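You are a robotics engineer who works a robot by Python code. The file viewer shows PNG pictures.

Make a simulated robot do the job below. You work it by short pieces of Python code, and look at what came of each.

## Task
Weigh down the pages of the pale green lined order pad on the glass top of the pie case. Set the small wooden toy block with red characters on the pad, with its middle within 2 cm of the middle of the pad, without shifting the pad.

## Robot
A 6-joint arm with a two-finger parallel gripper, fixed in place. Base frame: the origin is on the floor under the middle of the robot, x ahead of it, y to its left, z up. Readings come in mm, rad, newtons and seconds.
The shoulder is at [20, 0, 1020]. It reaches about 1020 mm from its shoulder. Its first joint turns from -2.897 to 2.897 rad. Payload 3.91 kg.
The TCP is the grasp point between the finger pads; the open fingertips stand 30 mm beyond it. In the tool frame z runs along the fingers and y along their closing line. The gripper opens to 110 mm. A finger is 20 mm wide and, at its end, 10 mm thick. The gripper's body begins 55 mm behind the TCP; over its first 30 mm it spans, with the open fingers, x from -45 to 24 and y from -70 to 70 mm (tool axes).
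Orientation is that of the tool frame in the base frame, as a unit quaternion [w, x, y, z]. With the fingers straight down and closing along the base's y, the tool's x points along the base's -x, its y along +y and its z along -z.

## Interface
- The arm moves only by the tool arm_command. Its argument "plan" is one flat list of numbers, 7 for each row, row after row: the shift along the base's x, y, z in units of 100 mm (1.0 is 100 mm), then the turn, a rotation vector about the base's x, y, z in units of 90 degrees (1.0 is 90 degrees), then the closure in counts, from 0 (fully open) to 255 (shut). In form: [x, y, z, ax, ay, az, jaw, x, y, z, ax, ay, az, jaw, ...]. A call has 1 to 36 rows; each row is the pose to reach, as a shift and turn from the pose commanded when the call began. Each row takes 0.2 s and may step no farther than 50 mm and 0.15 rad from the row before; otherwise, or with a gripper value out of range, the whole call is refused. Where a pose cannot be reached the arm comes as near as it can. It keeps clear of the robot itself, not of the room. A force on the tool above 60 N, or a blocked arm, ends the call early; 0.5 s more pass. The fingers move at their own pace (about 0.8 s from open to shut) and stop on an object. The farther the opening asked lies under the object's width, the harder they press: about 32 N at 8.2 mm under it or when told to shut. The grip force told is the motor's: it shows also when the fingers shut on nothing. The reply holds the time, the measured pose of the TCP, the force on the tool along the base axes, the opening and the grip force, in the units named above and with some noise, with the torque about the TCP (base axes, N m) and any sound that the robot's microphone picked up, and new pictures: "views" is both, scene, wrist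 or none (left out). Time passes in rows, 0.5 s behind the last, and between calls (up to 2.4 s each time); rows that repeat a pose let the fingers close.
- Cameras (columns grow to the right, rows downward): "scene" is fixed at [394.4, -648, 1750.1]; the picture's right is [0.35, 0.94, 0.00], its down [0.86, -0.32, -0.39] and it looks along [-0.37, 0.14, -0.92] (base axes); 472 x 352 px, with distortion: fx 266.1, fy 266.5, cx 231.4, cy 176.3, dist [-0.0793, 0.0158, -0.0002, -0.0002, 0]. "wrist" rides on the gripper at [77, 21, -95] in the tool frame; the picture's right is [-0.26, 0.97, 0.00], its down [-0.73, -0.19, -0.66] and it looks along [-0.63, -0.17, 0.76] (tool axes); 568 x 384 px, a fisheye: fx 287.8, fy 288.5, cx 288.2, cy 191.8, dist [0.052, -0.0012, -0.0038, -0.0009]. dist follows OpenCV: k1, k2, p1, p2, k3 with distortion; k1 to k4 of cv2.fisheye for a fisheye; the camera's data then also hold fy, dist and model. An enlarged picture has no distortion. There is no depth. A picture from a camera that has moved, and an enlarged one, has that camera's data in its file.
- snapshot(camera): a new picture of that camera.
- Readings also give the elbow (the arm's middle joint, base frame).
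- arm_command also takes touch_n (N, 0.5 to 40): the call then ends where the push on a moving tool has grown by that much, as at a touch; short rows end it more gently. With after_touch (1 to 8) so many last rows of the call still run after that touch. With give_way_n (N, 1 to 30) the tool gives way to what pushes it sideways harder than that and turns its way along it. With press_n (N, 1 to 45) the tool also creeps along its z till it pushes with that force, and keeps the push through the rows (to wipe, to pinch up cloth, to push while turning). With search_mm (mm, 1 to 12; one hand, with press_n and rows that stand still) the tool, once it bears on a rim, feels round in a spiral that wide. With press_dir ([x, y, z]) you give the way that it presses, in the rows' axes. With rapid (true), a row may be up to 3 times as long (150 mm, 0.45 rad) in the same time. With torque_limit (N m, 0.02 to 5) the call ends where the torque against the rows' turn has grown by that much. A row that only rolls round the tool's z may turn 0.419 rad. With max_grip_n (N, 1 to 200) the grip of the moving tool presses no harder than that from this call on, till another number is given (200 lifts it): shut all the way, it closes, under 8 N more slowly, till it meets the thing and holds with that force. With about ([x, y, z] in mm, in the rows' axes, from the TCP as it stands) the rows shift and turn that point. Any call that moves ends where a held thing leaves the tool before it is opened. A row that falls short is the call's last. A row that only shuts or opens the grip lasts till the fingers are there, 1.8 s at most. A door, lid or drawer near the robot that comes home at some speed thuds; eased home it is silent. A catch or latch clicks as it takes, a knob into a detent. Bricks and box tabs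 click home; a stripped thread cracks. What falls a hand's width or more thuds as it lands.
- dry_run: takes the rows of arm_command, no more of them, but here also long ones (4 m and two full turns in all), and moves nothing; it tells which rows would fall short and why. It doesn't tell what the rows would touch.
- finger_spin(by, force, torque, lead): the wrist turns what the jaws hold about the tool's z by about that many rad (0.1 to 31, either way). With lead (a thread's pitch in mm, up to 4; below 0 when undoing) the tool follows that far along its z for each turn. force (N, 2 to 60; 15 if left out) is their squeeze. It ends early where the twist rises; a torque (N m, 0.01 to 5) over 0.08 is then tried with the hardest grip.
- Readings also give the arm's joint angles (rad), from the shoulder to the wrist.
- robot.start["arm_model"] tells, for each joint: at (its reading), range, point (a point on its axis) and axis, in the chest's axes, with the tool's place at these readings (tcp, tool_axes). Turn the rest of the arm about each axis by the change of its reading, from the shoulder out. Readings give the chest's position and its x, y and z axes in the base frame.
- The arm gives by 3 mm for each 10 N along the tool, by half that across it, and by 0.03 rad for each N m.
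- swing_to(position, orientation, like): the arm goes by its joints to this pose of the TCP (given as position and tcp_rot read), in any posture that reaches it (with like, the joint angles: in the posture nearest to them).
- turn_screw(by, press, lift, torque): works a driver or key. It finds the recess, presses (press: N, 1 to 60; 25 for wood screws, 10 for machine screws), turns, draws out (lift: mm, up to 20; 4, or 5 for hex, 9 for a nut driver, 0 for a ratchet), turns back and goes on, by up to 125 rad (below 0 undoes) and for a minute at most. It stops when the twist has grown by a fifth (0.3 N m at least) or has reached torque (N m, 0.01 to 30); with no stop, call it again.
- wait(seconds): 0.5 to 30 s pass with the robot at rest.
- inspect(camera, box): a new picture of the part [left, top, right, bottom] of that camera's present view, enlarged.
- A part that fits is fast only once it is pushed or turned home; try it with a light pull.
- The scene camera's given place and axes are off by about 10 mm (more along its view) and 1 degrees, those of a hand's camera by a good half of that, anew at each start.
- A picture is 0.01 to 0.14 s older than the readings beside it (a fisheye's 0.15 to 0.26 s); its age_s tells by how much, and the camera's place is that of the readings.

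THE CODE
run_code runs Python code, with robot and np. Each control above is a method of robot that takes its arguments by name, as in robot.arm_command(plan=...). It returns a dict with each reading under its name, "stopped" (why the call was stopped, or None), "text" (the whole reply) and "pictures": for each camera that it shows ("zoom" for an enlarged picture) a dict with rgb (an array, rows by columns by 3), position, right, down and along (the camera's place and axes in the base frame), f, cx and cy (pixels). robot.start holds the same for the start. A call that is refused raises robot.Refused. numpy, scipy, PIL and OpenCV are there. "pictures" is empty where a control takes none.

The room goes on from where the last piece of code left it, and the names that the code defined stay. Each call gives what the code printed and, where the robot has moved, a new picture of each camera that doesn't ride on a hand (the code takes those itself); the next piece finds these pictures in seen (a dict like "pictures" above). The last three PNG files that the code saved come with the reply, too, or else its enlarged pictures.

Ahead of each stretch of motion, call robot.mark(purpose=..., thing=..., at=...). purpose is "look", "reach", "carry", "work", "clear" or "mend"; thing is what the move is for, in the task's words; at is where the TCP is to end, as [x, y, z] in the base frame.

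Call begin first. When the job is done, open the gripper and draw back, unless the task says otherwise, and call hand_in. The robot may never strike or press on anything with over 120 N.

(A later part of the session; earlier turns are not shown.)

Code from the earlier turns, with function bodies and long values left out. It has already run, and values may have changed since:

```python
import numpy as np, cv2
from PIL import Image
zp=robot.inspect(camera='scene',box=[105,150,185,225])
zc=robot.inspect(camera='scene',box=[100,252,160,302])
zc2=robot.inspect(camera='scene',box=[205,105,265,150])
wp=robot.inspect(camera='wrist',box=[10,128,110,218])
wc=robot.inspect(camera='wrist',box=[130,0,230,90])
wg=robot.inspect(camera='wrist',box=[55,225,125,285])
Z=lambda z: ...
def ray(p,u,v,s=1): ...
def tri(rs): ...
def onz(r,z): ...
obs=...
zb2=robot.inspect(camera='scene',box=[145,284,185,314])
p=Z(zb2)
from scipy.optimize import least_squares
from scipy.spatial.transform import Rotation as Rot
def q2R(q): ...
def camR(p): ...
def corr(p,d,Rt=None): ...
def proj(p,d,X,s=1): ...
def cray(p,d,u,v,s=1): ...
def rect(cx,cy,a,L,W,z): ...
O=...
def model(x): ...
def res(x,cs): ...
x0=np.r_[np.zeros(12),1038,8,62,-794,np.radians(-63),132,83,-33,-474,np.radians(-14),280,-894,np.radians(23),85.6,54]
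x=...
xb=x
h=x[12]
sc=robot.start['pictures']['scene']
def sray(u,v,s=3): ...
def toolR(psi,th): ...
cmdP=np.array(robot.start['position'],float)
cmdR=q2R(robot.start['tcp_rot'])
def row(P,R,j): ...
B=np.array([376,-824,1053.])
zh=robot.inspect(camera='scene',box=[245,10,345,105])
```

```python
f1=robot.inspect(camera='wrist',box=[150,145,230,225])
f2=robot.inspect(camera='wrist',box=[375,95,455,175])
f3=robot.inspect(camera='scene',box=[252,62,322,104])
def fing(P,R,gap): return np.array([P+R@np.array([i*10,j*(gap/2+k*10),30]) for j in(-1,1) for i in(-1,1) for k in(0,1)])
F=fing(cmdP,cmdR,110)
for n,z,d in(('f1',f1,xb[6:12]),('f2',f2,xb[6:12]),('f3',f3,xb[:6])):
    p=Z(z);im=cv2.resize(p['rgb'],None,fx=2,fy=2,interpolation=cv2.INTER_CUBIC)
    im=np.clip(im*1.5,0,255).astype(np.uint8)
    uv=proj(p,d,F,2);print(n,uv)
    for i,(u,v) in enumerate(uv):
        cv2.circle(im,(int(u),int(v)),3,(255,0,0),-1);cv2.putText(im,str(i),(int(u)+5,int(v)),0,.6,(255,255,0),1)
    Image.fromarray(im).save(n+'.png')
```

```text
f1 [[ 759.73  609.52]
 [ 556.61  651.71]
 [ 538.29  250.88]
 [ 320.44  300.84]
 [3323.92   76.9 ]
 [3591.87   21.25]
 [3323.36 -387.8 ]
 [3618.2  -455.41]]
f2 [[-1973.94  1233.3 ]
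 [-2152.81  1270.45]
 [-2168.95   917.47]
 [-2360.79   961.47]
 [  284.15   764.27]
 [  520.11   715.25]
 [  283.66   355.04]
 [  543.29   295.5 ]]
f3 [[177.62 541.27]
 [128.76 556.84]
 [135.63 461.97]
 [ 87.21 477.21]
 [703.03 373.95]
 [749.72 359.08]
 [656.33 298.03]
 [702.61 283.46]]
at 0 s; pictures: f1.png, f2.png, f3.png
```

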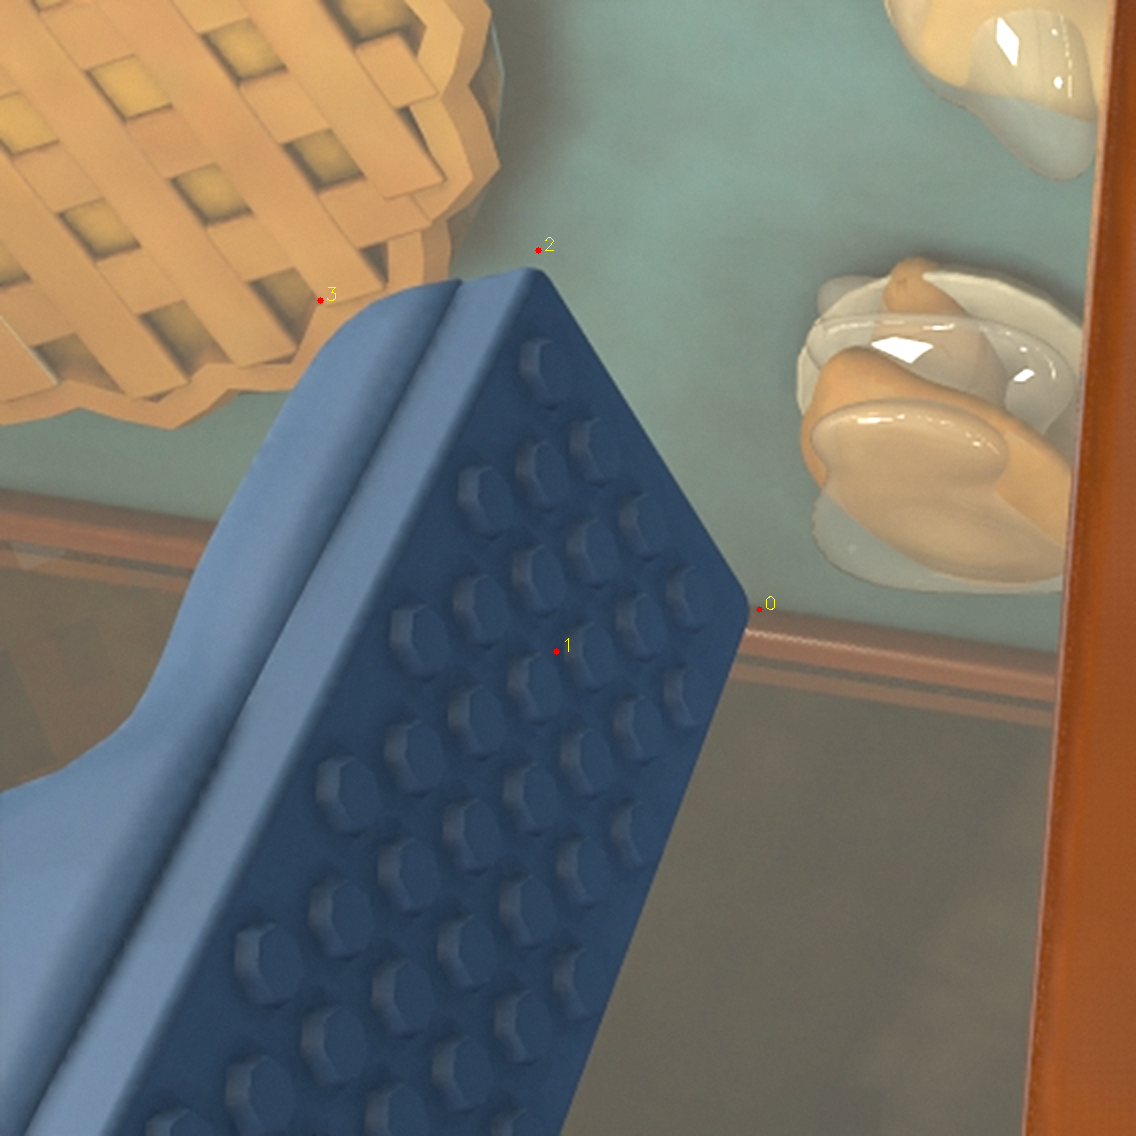

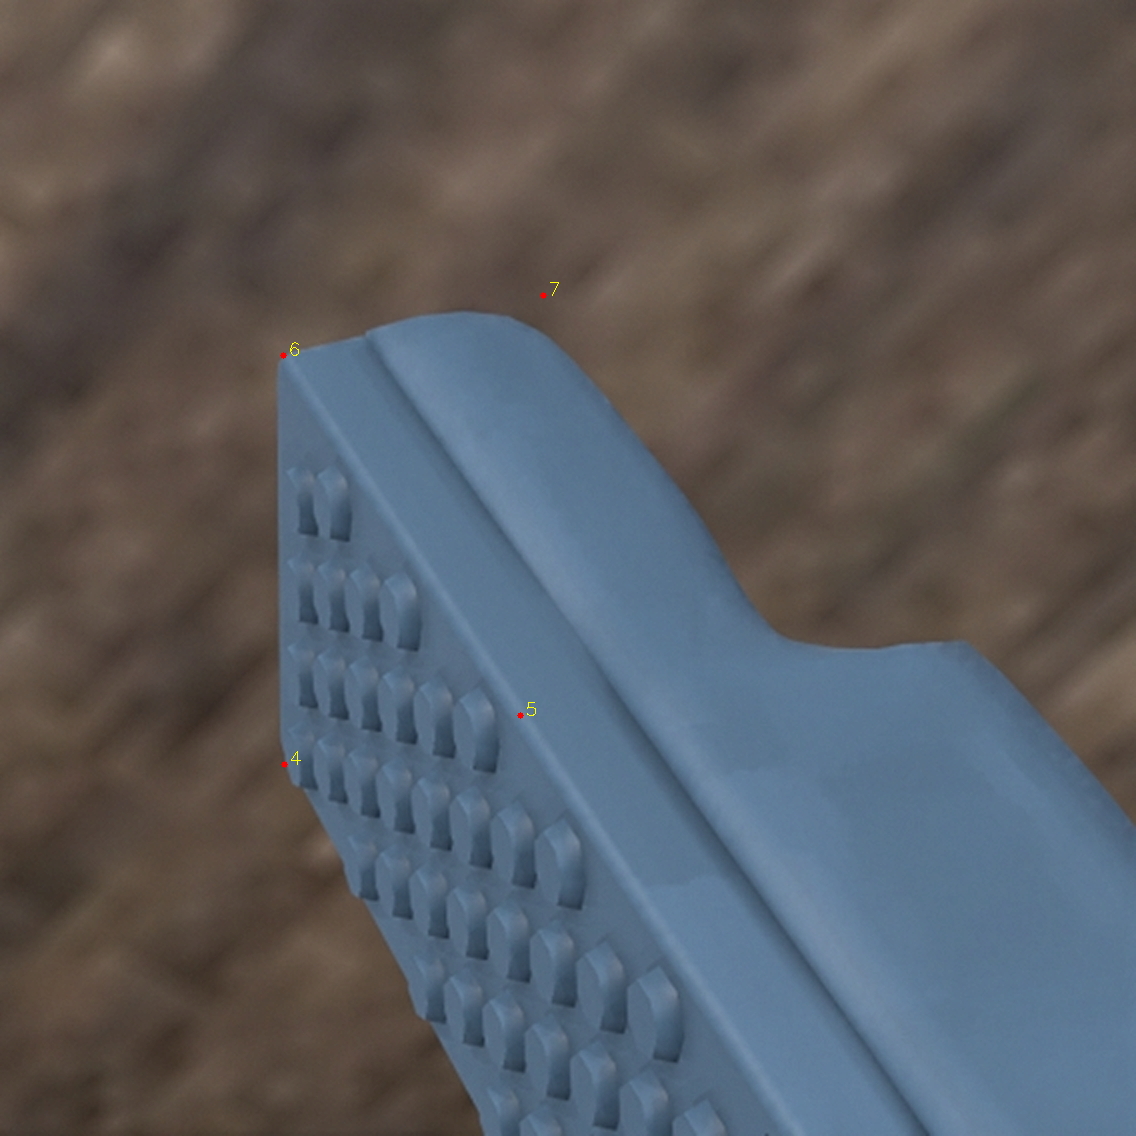

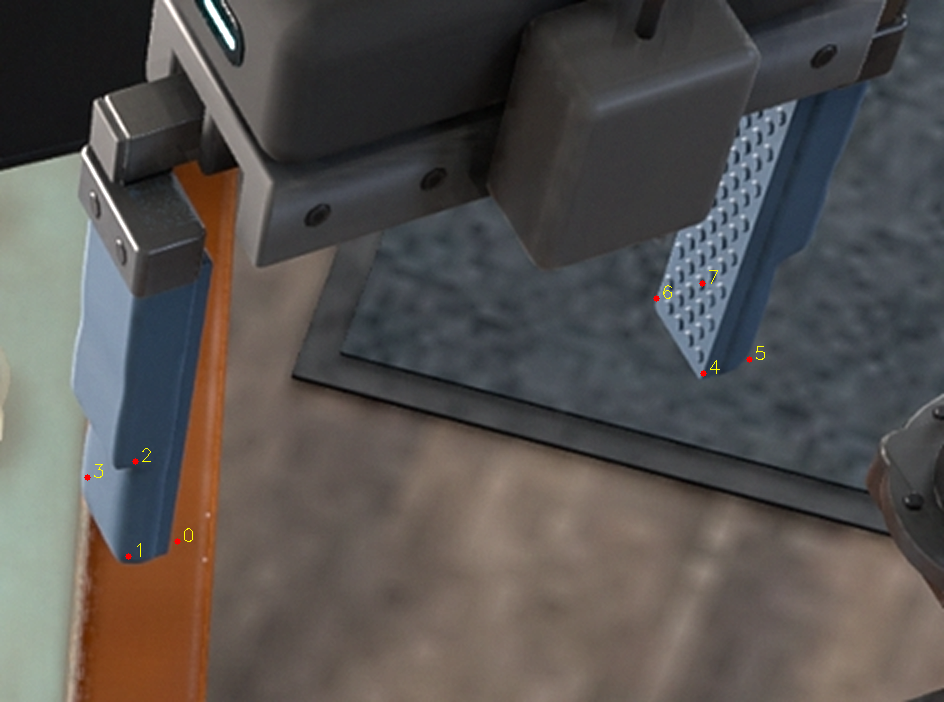

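```python
def ease(n):
    t=np.arange(1,n+1)/n; return .5-.5*np.cos(np.pi*t)
def bez(pts,s):
    pts=[np.array(p,float) for p in pts]
    while len(pts)>1: pts=[a*(1-s)+b*s for a,b in zip(pts,pts[1:])]
    return pts[0]
def path(pts,R1,j0,j1,n):
    ss=np.linspace(0,1,400);C=np.array([bez(pts,s) for s in ss]);L=np.r_[0,np.cumsum(np.linalg.norm(np.diff(C,axis=0),axis=1))]
    rv=Rot.from_matrix(R1@cmdR.T).as_rotvec();out=[]
    for e in ease(n):
        s=np.interp(e*L[-1],L,ss)
        out.append((bez(pts,s),Rot.from_rotvec(rv*e).as_matrix()@cmdR,round(j0+(j1-j0)*e)))
    return out
def flat(ps): return [float(v) for p in ps for v in row(*p)]
def go(ps,**k):
    global cmdP,cmdR
    r=robot.arm_command(plan=flat(ps),**k)
    if r['stopped'] is None: cmdP,cmdR=np.array(ps[-1][0],float),ps[-1][1]
    else: cmdP,cmdR=np.array(r['position'],float),q2R(r['tcp_rot'])
    print(r['text']);return r
Rg=toolR(-32,40);G=np.array([376,-823,1053.])-14*Rg[:,2];PG=G-80*Rg[:,2]
ps=path([cmdP,PG-110*Rg[:,2]+[0,40,0],PG],Rg,0,85,20)
print(max(np.linalg.norm(a[0]-b[0]) for a,b in zip(ps,ps[1:])))
d=robot.dry_run(plan=flat(ps))['text'];print(d)
if 'every row' in d:
    robot.mark(purpose='reach',thing='small wooden toy block with red characters',at=[float(v) for v in G])
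    r1=go(ps,views='none')
    w1=robot.snapshot(camera='wrist')['pictures']['wrist']
    Image.fromarray(w1['rgb']).resize((1420,960),Image.LANCZOS).save('w1.png')
```

```text
42.67929762246245
every row is in reach
time: 4.8
position: [323.4, -791.2, 1125.4]
tcp_rot: [0.328, 0.261, 0.903, -0.094]
force: [-0.1, -0.9, 0.6]
moment: [-0.03, 0.0, 0.0]
finger_gap: 73.4
grasp_force: 0.0
joint angles: [1.311, 1.033, 0.0, 0.408, 0.489, 1.197, -0.812]
elbow: [109.9, -333.0, 1261.8]
joints allow a turn about the tool's z of: [3.84, -2.094]
chest position: [0.4, 0.5, 1020.0]
chest axes: [[1.0, 0.0, 0.0], [0.0, 1.0, 0.0], [0.0, 0.0, 1.0]]
at 5 s; pictures: scene, w1.png
```

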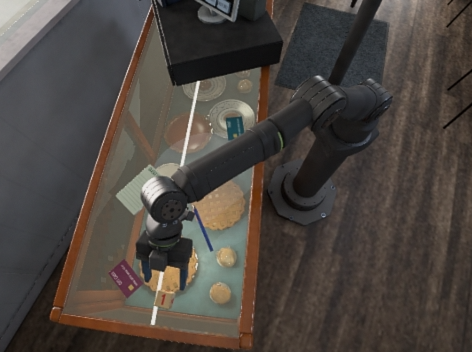

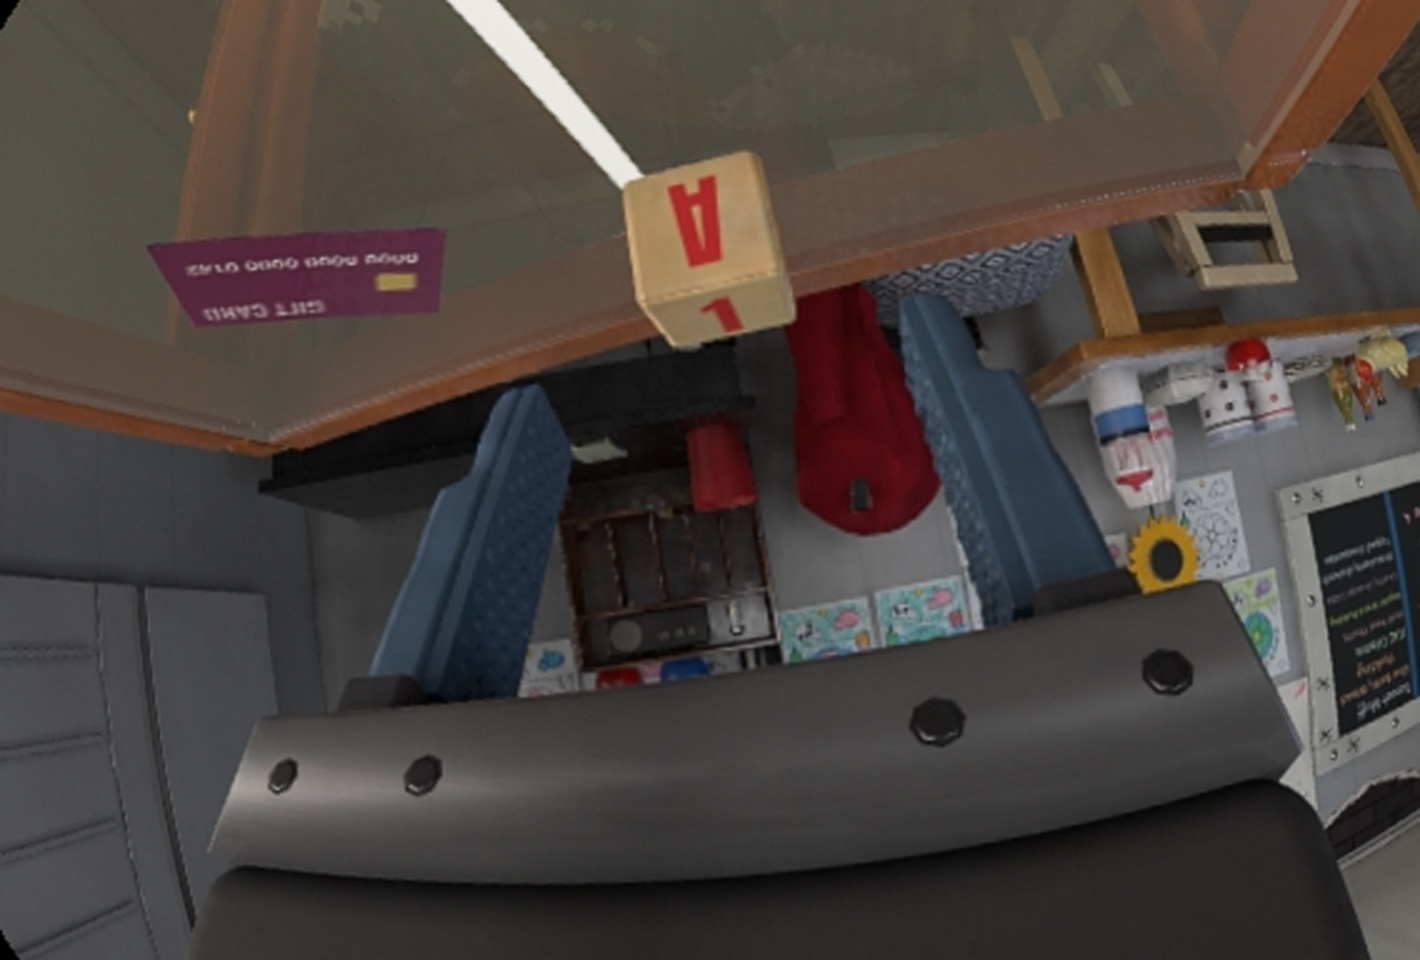

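```python
wb=robot.inspect(camera='wrist',box=[235,50,335,150])
wg2=robot.inspect(camera='wrist',box=[50,60,190,160])
sb=robot.inspect(camera='scene',box=[125,215,215,315])
def cube(c,psi,a):
    R=Rot.from_euler('z',psi,degrees=True).as_matrix()
    return np.array([np.array(c)+R@np.array([i,j,k])*a/2 for i in(-1,1) for j in(-1,1) for k in(-1,1)])
def over(z,d,X,name,s=2):
    p=Z(z);im=cv2.resize(p['rgb'],None,fx=s,fy=s,interpolation=cv2.INTER_CUBIC)
    uv=proj(p,d,X,s);print(name,uv.round(0).tolist())
    for i,(u,v) in enumerate(uv):
        cv2.circle(im,(int(u),int(v)),3,(0,255,0),-1);cv2.putText(im,str(i),(int(u)+5,int(v)),0,.6,(0,255,255),1)
    Image.fromarray(im).save(name+'.png')
over(wb,xb[6:12],cube([375.7,-823.4,xb[12]+18],-32.3,36),'wb')
over(wg2,xb[6:12],model(xb)['gift'],'wg2')
over(sb,xb[:6],fing(np.array(r1['position']),q2R(r1['tcp_rot']),73.4),'sb',3)
```

```text
wb [[245.0, 298.0], [327.0, 826.0], [799.0, 144.0], [903.0, 685.0], [396.0, 562.0], [469.0, 1011.0], [864.0, 440.0], [953.0, 899.0]]
wg2 [[419.0, 735.0], [230.0, 508.0], [1093.0, 565.0], [1080.0, 747.0]]
sb [[485.0, 685.0], [443.0, 675.0], [523.0, 616.0], [482.0, 607.0], [797.0, 755.0], [840.0, 764.0], [826.0, 683.0], [868.0, 693.0]]
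at 5 s; pictures: wb.png, wg2.png, sb.png
```

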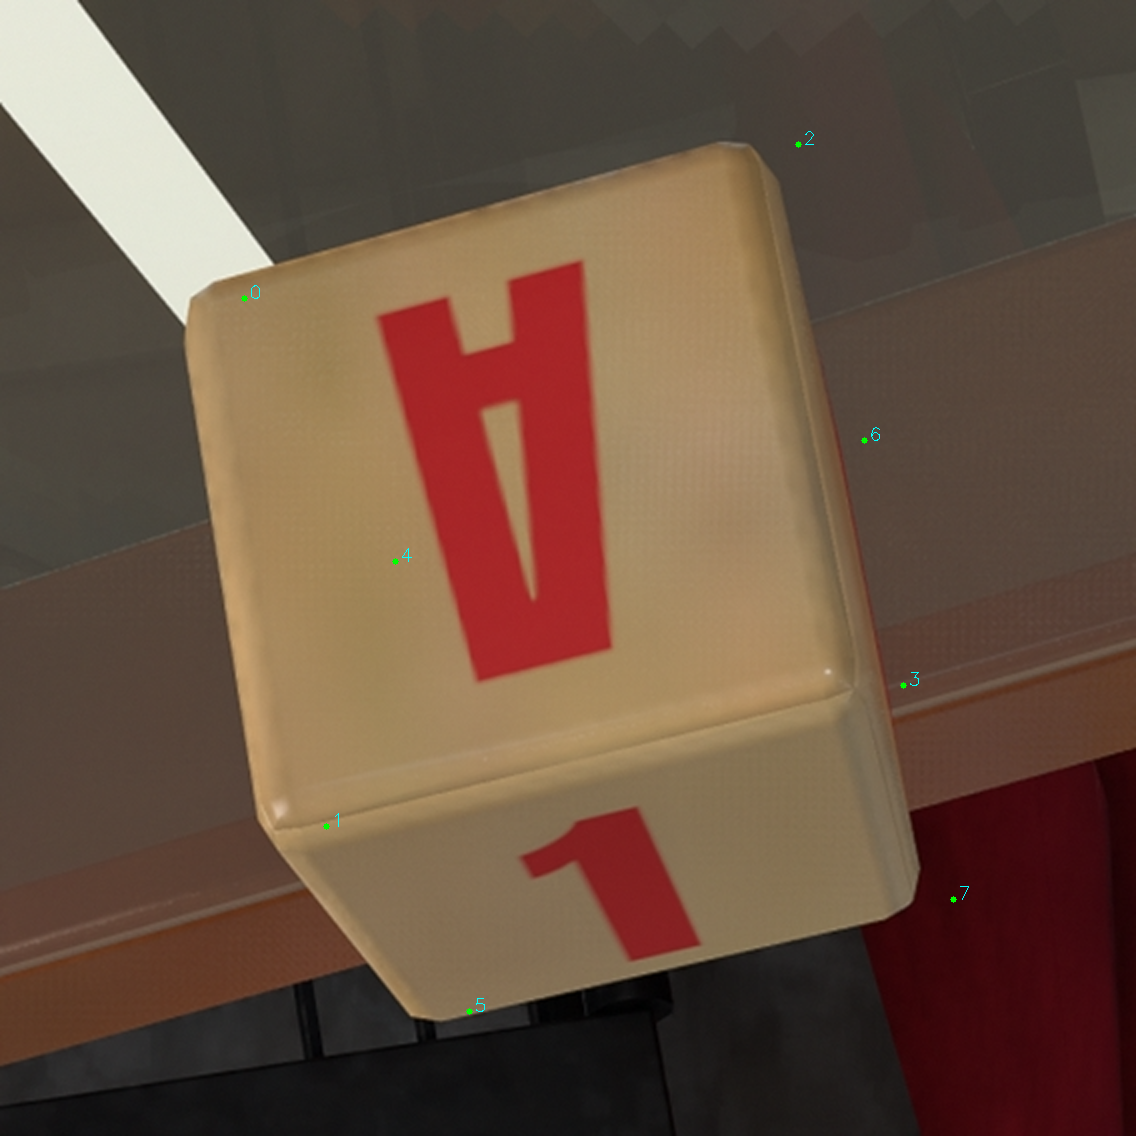

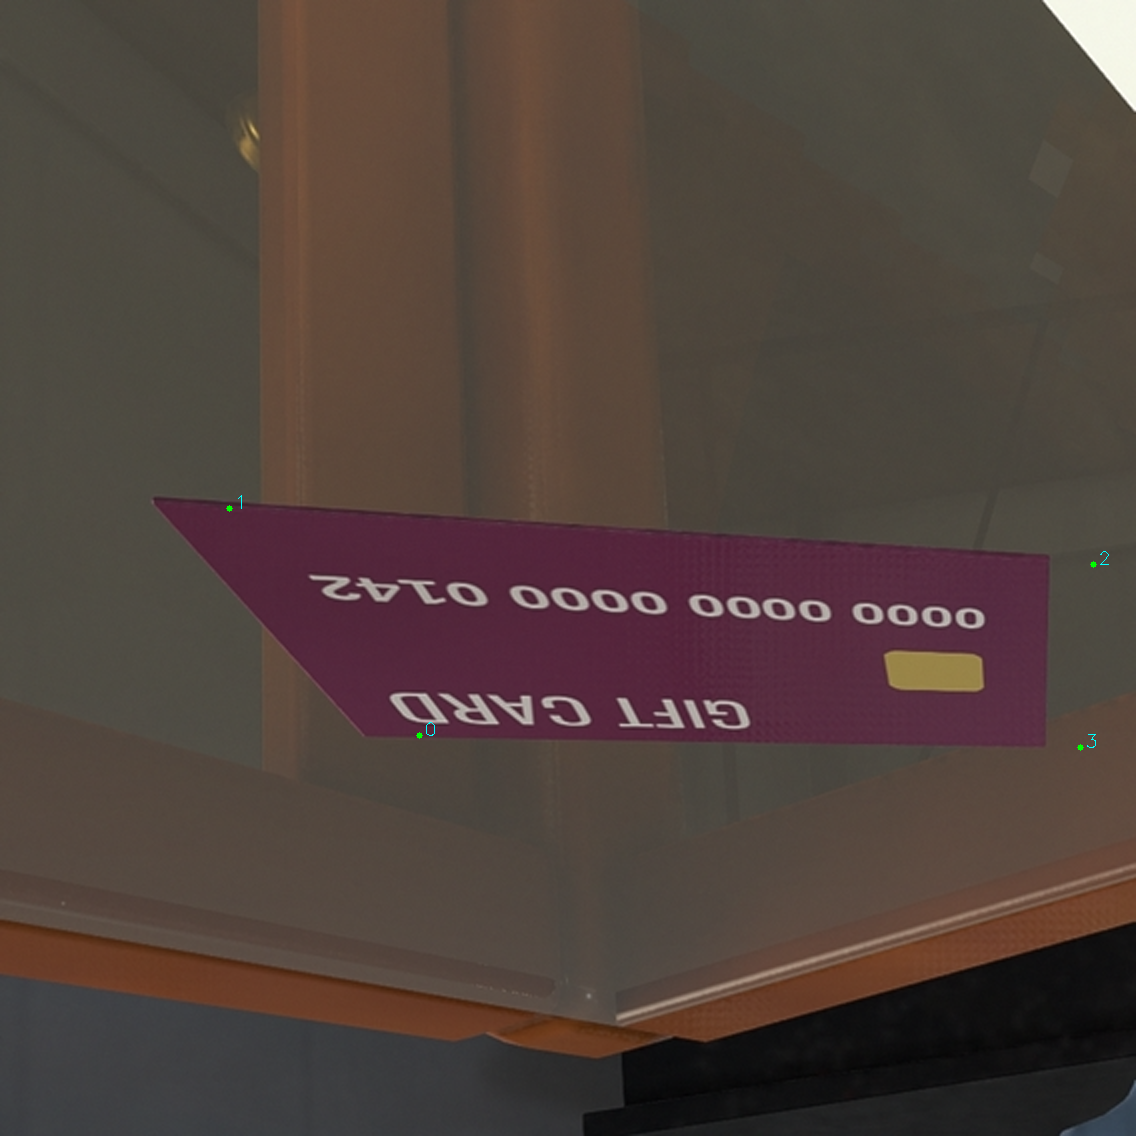

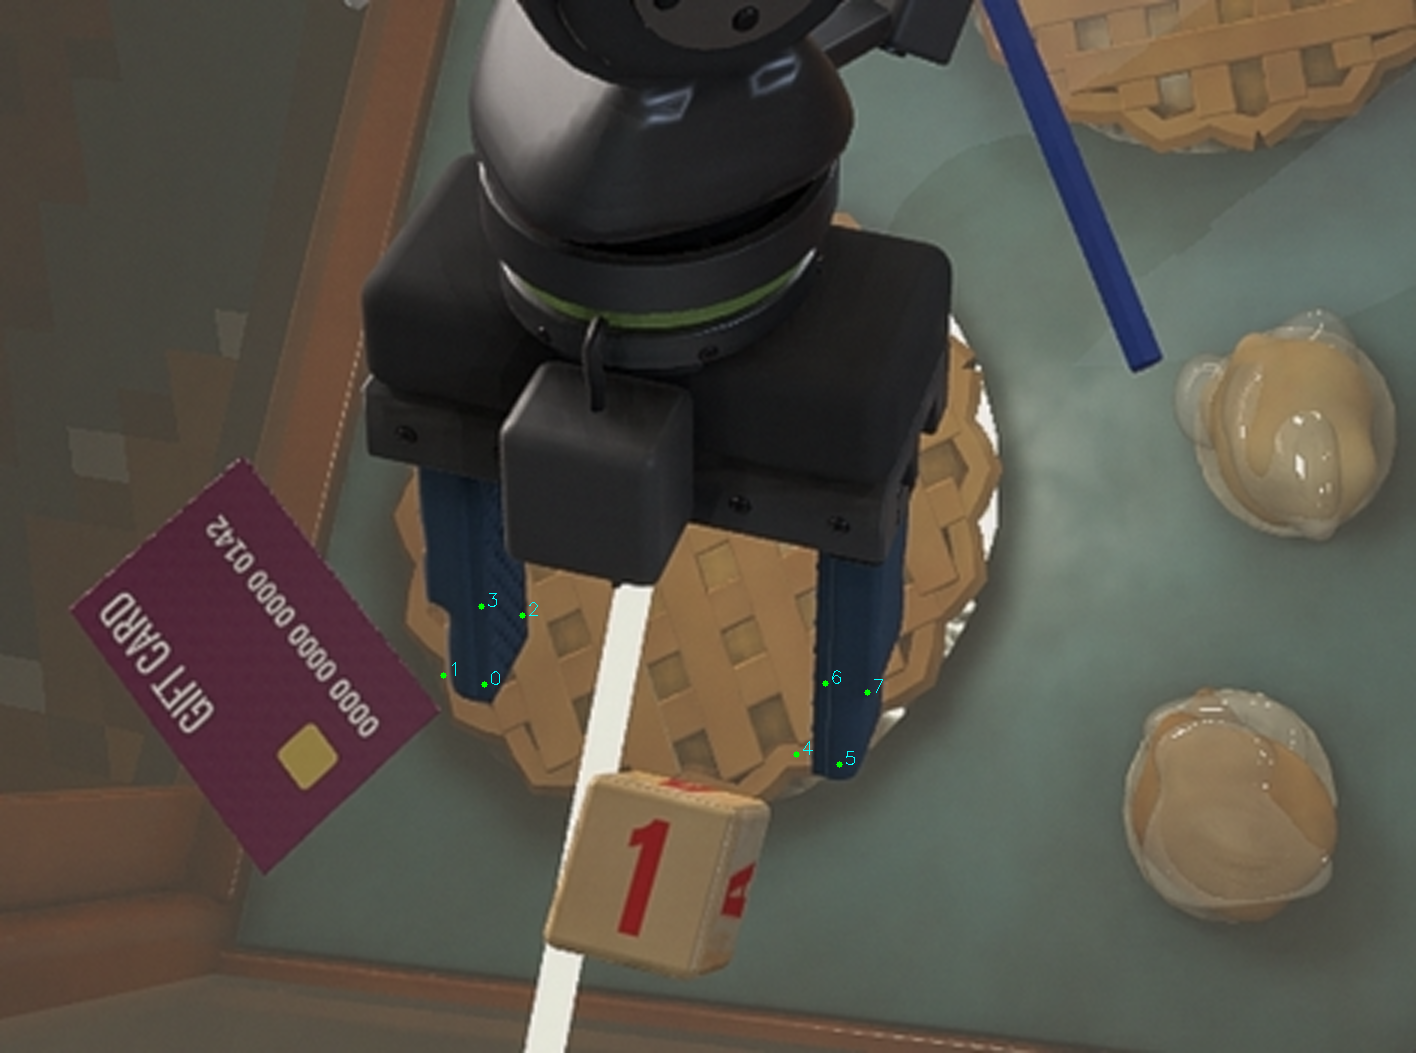

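```python
F0=F.copy();F1=fing(np.array(r1['position']),q2R(r1['tcp_rot']),73.4)
O2=O+[
('gift','w',Z(wg2),2,[0,1,2,3],[(365,736),(152,501),(1049,557),(1046,746)]),
('cube','w',Z(wb),2,[0,1,2,3,5,7],[(180,289),(262,832),(755,133),(860,692),(425,1025),(922,912)]),
('cube','s',Z(zb2),2,[1,3,7,5,2,6],[(325,137),(640,210),(545,583),(222,503),(712,200),(622,556)]),
('F0','w',Z(f1),2,[0,2],[(753,605),(538,264)]),
('F0','w',Z(f2),2,[4,6],[(281,765),(279,356)]),
('F0','s',Z(f3),2,[4,6,0],[(701,380),(654,304),(170,552)]),
('F1','s',Z(sb),3,[0,4],[(495,704),(813,775)]),
]
def model2(x):
    M=model(x);M['cube']=cube([x[27],x[28],x[12]+x[30]/2],x[29],x[30]);M['F0']=F0;M['F1']=F1;return M
def res2(x,verb=False):
    M=model2(x);r=[]
    for n,c,p,s,idx,uv in O2:
        d=x[:6] if c=='s' else x[6:12]
        sg={'cube':2.5,'F0':4 if c=='w' else 2,'F1':2}.get(n,1.)
        if p is Z(wg2): sg=2
        e=(proj(p,d,M[n][idx],s)-np.array(uv))/s
        if verb: print(n,c,e.round(1).tolist())
        r+=list((e/sg).ravel())
    r+=list(x[:6]/[7,7,12,.7,.7,.7])+list(x[6:12]/[4,4,6,.4,.4,.4])+[(x[25]-85.6)/.5,(x[26]-54)/.5]
    return np.array(r)
S=least_squares(res2,np.r_[xb,375,-824,-32,36]);xc=S.x
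print(S.cost,'\n',xc,'\n',np.sqrt(np.diag(np.linalg.inv(S.jac.T@S.jac))));_=res2(xc,True)
```

```text
23.42750563861342 
 [  -2.75    2.11  -10.59   -0.61   -0.15    0.73    1.2    -2.04   -1.
   -0.43   -0.54   -0.   1034.18    7.71   62.81 -806.05   -1.11  133.84
   84.3   -32.35 -478.98   -0.26  285.32 -909.73    0.4    85.14   53.61
  370.37 -822.69  -32.7    36.41] 
 [1.81 2.05 0.68 0.15 0.14 0.04 0.24 0.28 0.39 0.08 0.05 0.06 0.42 0.34
 0.35 0.55 0.   0.42 0.28 0.37 0.31 0.   0.37 0.66 0.   0.18 0.18 0.5
 0.44 0.31 0.17]
pad s [[-0.6, 0.2], [0.3, 0.4], [-0.3, -0.6], [-0.0, 0.1]]
padb s [[0.0, 0.4], [0.2, 0.2]]
pad w [[0.1, -0.2], [0.3, 0.6], [-0.0, -0.3], [0.0, 0.3]]
padb w [[0.2, -0.3], [-0.2, -0.9]]
deb s [[-0.9, 0.3], [-0.0, 0.4], [-0.0, 0.6], [-0.3, 0.3]]
deb w [[0.0, -0.3], [0.3, -0.2], [0.1, -0.0], [0.4, -0.2]]
gift s [[-0.1, -0.5], [0.1, -1.0], [0.7, -0.8], [0.1, -0.2]]
gift w [[-0.0, 0.1], [-0.1, 0.0], [-0.5, 0.5], [-0.3, -0.3]]
gift w [[0.4, 1.6], [1.2, 2.1], [1.7, 2.7], [0.7, 1.9]]
cube w [[-0.8, -0.0], [1.0, 2.4], [-1.1, -3.3], [1.1, -1.8], [-2.0, 1.1], [-0.8, -0.9]]
cube s [[-0.1, 2.7], [1.6, 2.6], [0.7, -1.3], [-0.3, 0.5], [-0.2, 2.5], [-0.4, -2.5]]
F0 w [[1.2, 6.8], [-3.6, -1.4]]
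F0 w [[-0.3, -2.5], [-1.5, -3.4]]
F0 s [[0.6, -1.4], [0.3, -1.4], [3.0, -1.9]]
F1 s [[-2.3, 2.2], [-3.3, 1.4]]
at 5 s; pictures: none, as the robot has not moved
```

```python
Bc=np.array([370.5,-822.7,1052.4]);Rg=toolR(-32.5,40)
G=Bc-20.5*Rg[:,2]-3*Rg[:,0];print(G)
ps=path([cmdP,G-35*Rg[:,2],G],Rg,85,110,7)
ps+=[(G,Rg,110),(G,Rg,255)]
d=robot.dry_run(plan=flat(ps))['text'];print(d)
if 'every row' in d:
    robot.mark(purpose='reach',thing='small wooden toy block with red characters',at=[float(v) for v in G])
    r2=go(ps,views='none')
    w2=robot.snapshot(camera='wrist')['pictures']['wrist']
    Image.fromarray(w2['rgb']).resize((1420,960),Image.LANCZOS).save('w2.png')
    sb2=robot.inspect(camera='scene',box=[125,245,205,325])
    over(sb2,xc[:6],cube(Bc,-32.7,36.4),'sb2',2)
```

```text
[ 361.32 -816.85 1070.03]
every row is in reach
time: 7.2
position: [361.4, -817.9, 1070.7]
tcp_rot: [0.327, 0.263, 0.903, -0.094]
force: [0.3, -0.2, -0.5]
mean force: [0.13, 0.2, 0.06]
moment: [0.02, 0.01, -0.02]
finger_gap: 36.8
grasp_force: 31.8
joint angles: [1.272, 1.208, 0.0, 0.213, 0.463, 1.196, -0.757]
elbow: [133.5, -366.4, 1197.2]
joints allow a turn about the tool's z of: [3.665, -2.094]
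chest position: [0.4, 0.5, 1020.0]
chest axes: [[1.0, 0.0, 0.0], [0.0, 1.0, 0.0], [0.0, 0.0, 1.0]]
sb2 [[452.0, 384.0], [419.0, 386.0], [567.0, 410.0], [541.0, 414.0], [415.0, 515.0], [380.0, 524.0], [532.0, 542.0], [504.0, 553.0]]
at 7 s; pictures: scene, w2.png, sb2.png
```

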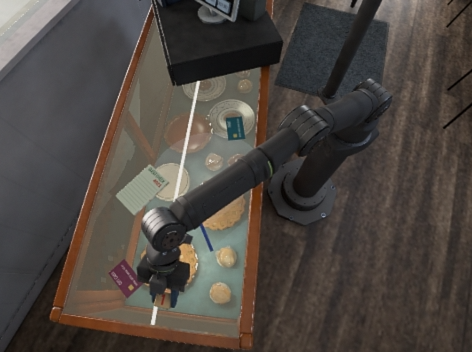

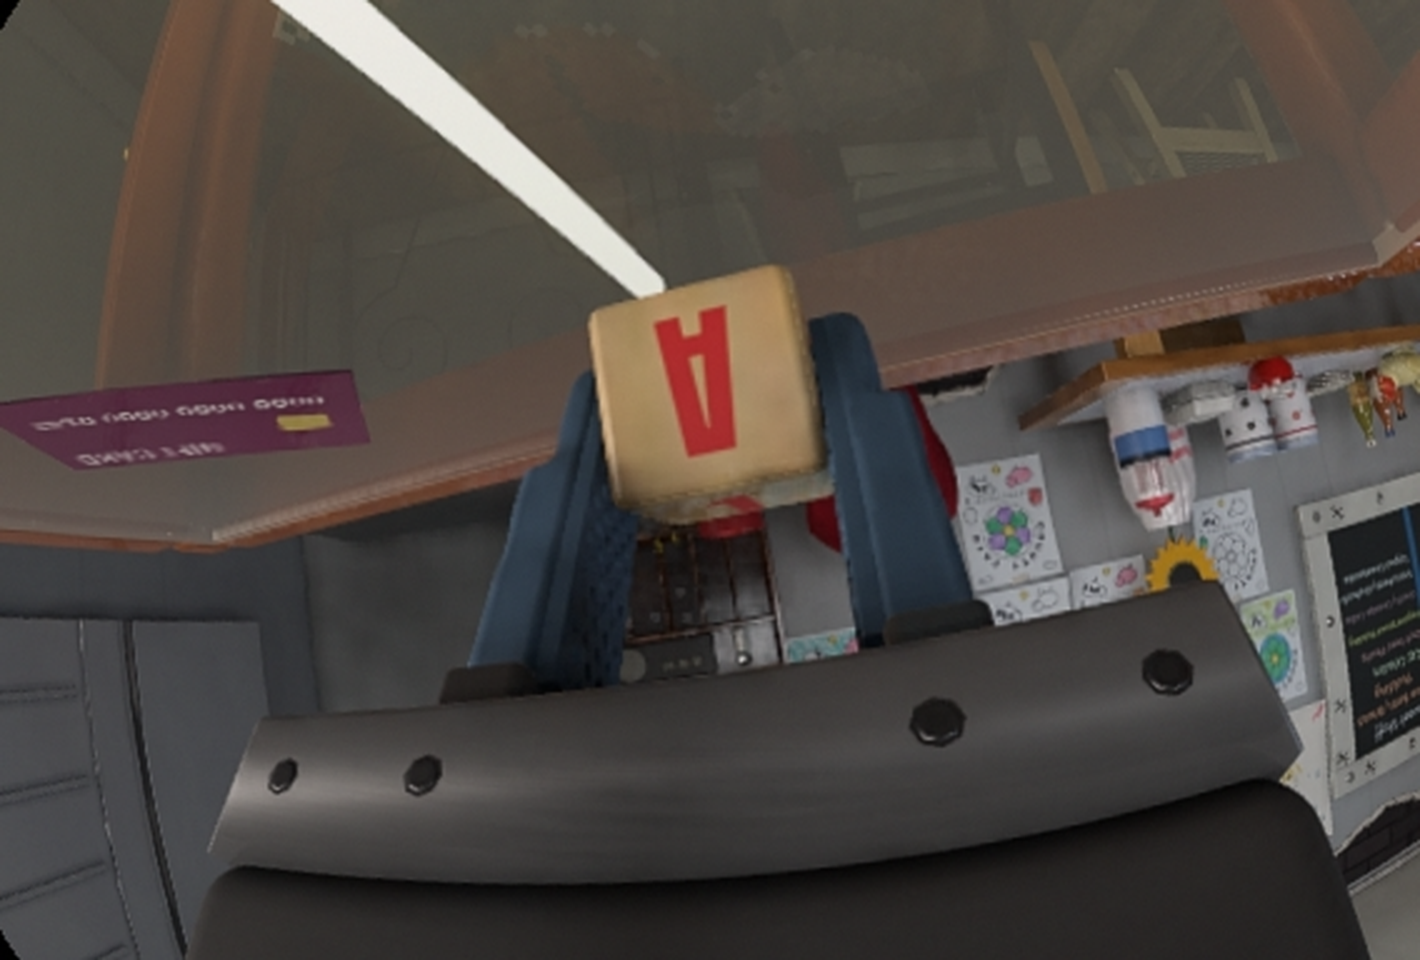

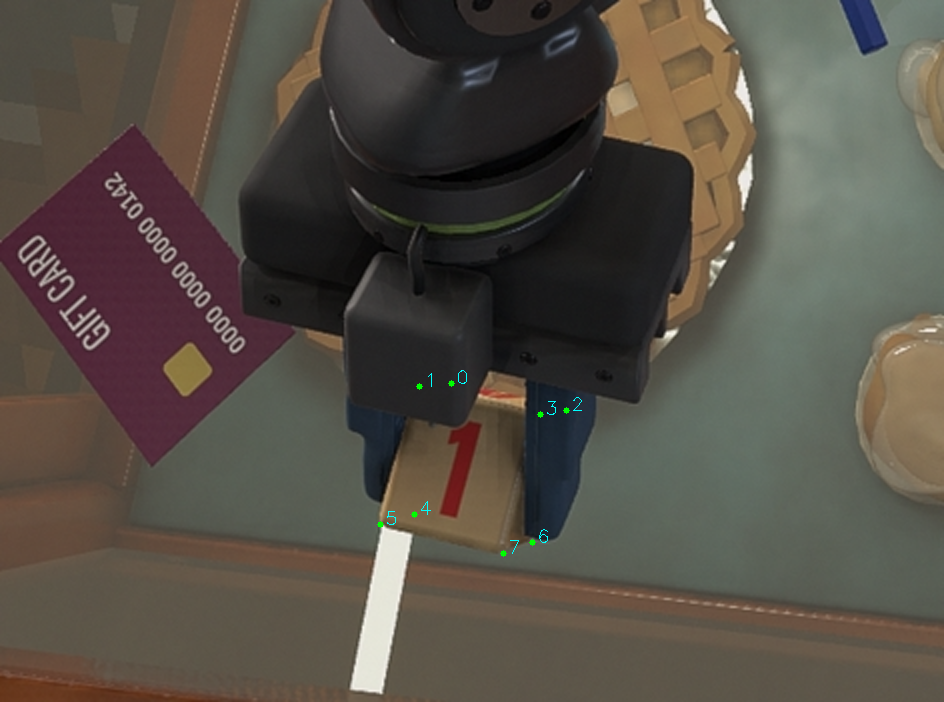

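```python
Rp=toolR(-63,40);Pc=np.array([62.8,-806.0,Bc[2]+7.7]);G2=Pc-20.5*Rp[:,2]-3*Rp[:,0];print(G2)
ps=path([cmdP,G+[-8,16,75],G2+[10,6,85],G2+[0,0,10]],Rp,255,255,16)
print(np.array([p[0] for p in ps]))
d=robot.dry_run(plan=flat(ps))['text'];print(d)
if 'every row' in d:
    robot.mark(purpose='carry',thing='small wooden toy block onto the pale green order pad',at=[float(v) for v in G2])
    r3=go(ps,views='none')
    w3=robot.snapshot(camera='wrist')['pictures']['wrist']
    Image.fromarray(w3['rgb']).resize((1420,960),Image.LANCZOS).save('w3.png')
    wz3=robot.inspect(camera='wrist',box=[170,20,390,230])
    over(wz3,xc[6:12],np.r_[model2(xc)['pad'],[[62.8,-806,1041.9]]],'wz3',2)
    sb3=robot.inspect(camera='scene',box=[105,150,185,225])
    over(sb3,xc[:6],np.r_[model2(xc)['pad'],cube(Pc+[0,0,10],-63,36.4)],'sb3',2)
```

```text
[  57.86 -796.31 1077.73]
[[ 360.81 -816.17 1073.24]
 [ 357.4  -814.19 1082.21]
 [ 347.55 -811.38 1094.37]
 [ 330.14 -808.35 1106.54]
 [ 306.38 -805.45 1117.08]
 [ 277.84 -802.79 1125.47]
 [ 246.07 -800.45 1131.49]
 [ 212.61 -798.45 1134.99]
 [ 178.95 -796.84 1135.87]
 [ 146.61 -795.64 1134.01]
 [ 117.13 -794.88 1129.32]
 [  92.09 -794.6  1121.73]
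 [  73.28 -794.82 1111.46]
 [  62.34 -795.42 1099.96]
 [  58.48 -796.05 1090.98]
 [  57.86 -796.31 1087.73]]
every row is in reach
time: 10.9
position: [56.7, -797.4, 1086.2]
tcp_rot: [0.293, 0.492, 0.8, -0.179]
force: [0.2, 0.0, -0.3]
moment: [-0.02, -0.02, -0.01]
finger_gap: 36.8
grasp_force: 31.9
joint angles: [1.604, 0.824, 0.0, 0.885, 0.428, 0.843, -0.689]
elbow: [11.4, -287.4, 1326.9]
joints allow a turn about the tool's z of: [3.665, -2.269]
chest position: [0.4, 0.5, 1020.0]
chest axes: [[1.0, 0.0, 0.0], [0.0, 1.0, 0.0], [0.0, 0.0, 1.0]]
wz3 [[-262.0, 301.0], [1040.0, -133.0], [937.0, 666.0], [432.0, 781.0], [580.0, 558.0]]
sb3 [[523.0, 134.0], [699.0, 296.0], [370.0, 605.0], [194.0, 425.0], [445.0, 272.0], [406.0, 226.0], [523.0, 344.0], [486.0, 302.0], [355.0, 353.0], [311.0, 311.0], [433.0, 428.0], [392.0, 389.0]]
at 11 s; pictures: scene, w3.png, wz3.png, sb3.png
```

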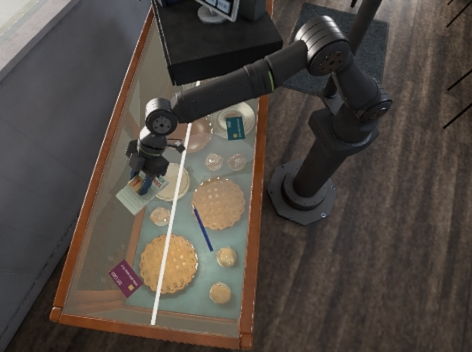

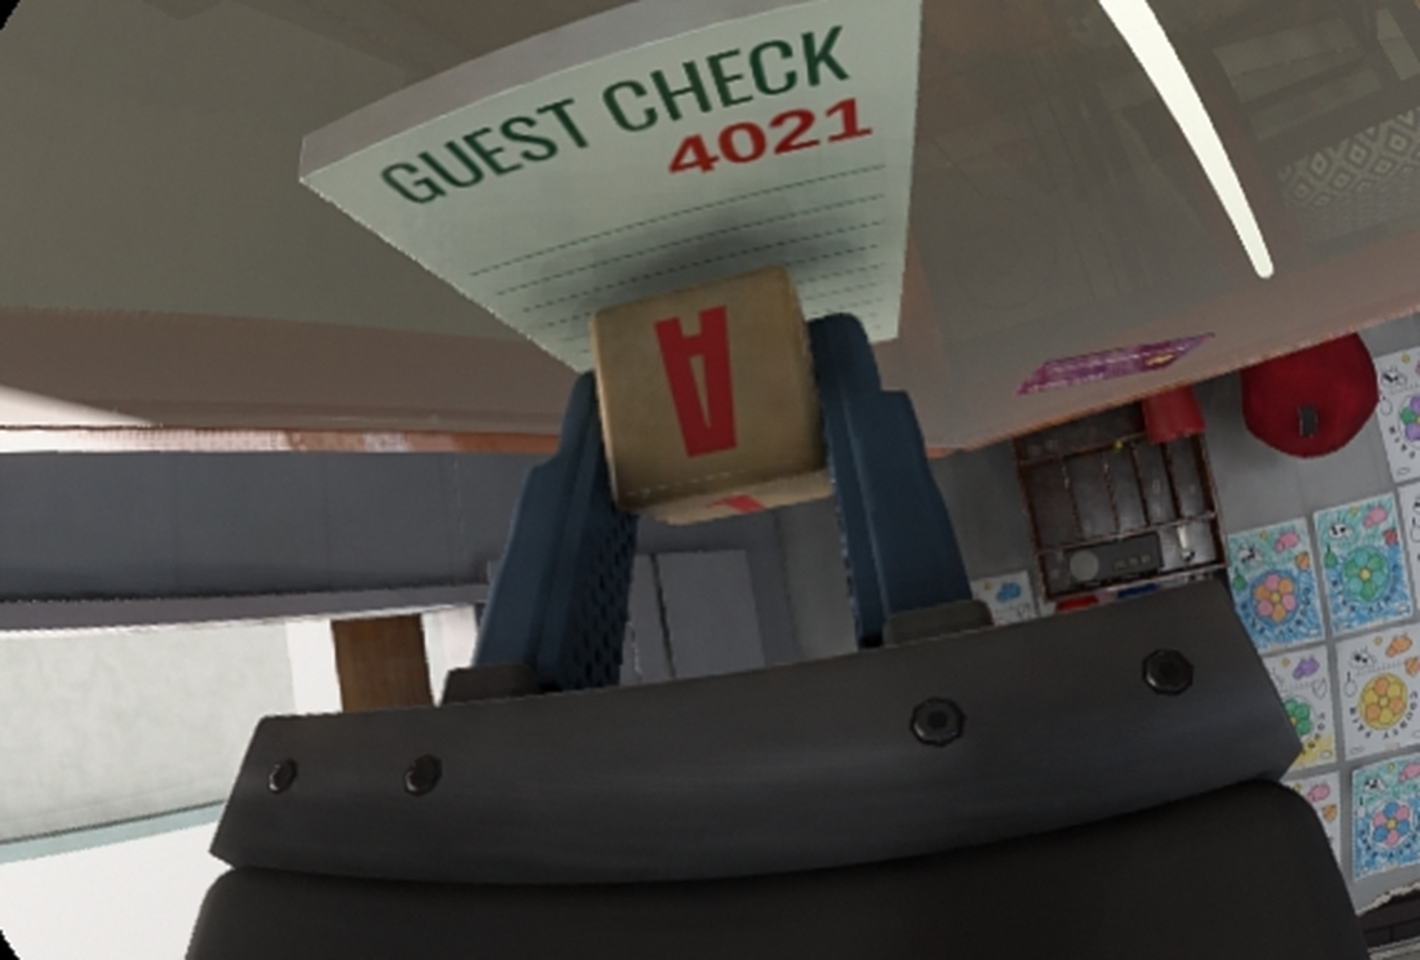

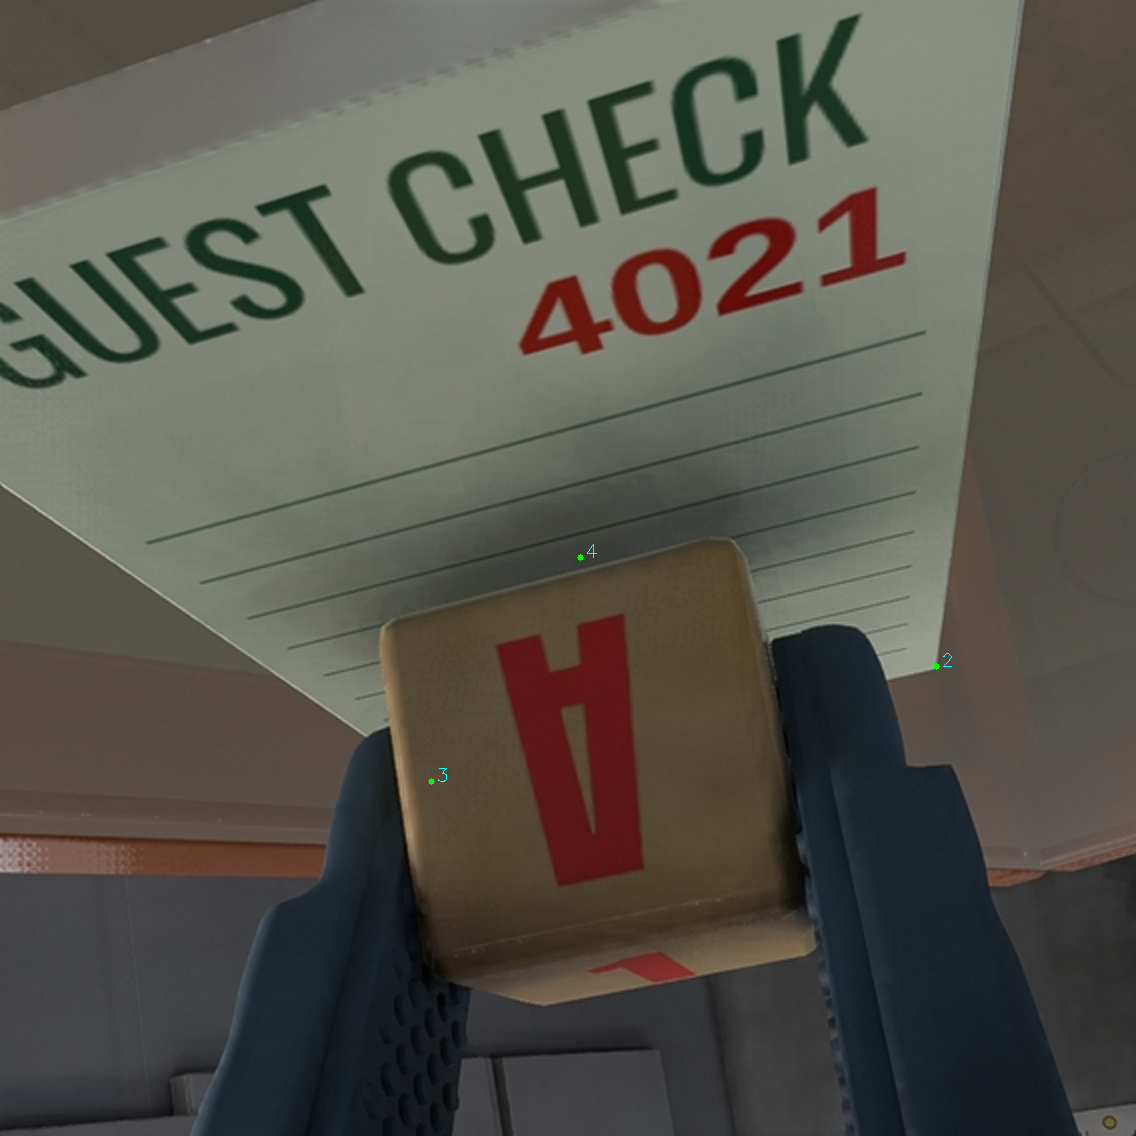

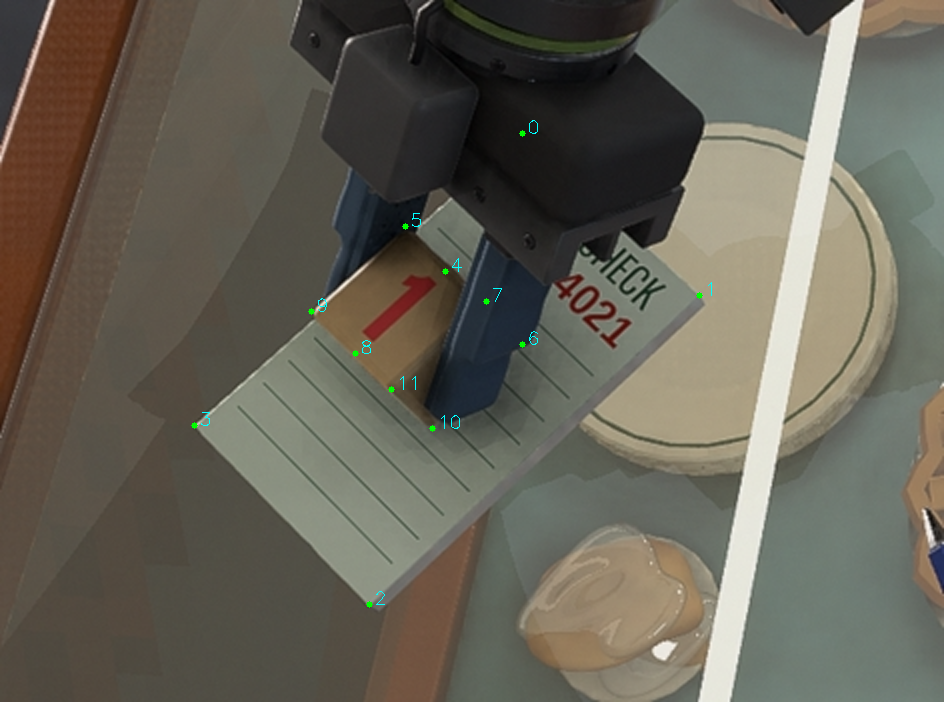

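```python
P0=cmdP.copy()
ps=[(P0-[0,0,dz],Rp,255) for dz in(3,5.5,7.5,9,10.5,12)]
robot.mark(purpose='carry',thing='small wooden toy block onto the pale green order pad',at=[float(v) for v in G2])
r4=go(ps,touch_n=2.5,views='none')
print(r4['stopped'])
wz4=robot.inspect(camera='wrist',box=[170,20,390,230])
over(wz4,xc[6:12],np.r_[model2(xc)['pad'],cube(Pc,-63,36.4)],'wz4',2)
```

```text
time: 12.7
position: [55.7, -797.5, 1077.2]
tcp_rot: [0.293, 0.492, 0.8, -0.179]
force: [-0.2, 0.5, -0.4]
moment: [0.02, -0.02, 0.01]
finger_gap: 36.8
grasp_force: 31.9
joint angles: [1.604, 0.829, 0.0, 0.897, 0.435, 0.827, -0.702]
elbow: [10.7, -287.4, 1326.4]
joints allow a turn about the tool's z of: [3.665, -2.269]
chest position: [0.4, 0.5, 1020.0]
chest axes: [[1.0, 0.0, 0.0], [0.0, 1.0, 0.0], [0.0, 0.0, 1.0]]
stopped in row 6: the force on the tool changed by as much as was asked; the commanded pose now lies on the row's line, as far along as the tool got
stopped in row 6: the force on the tool changed by as much as was asked; the commanded pose now lies on the row's line, as far along as the tool got
wz4 [[-254.0, 419.0], [1082.0, 6.0], [949.0, 720.0], [439.0, 831.0], [377.0, 610.0], [428.0, 970.0], [738.0, 518.0], [811.0, 894.0], [489.0, 715.0], [533.0, 998.0], [772.0, 649.0], [829.0, 941.0]]
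at 13 s; pictures: scene, wz4.png
```

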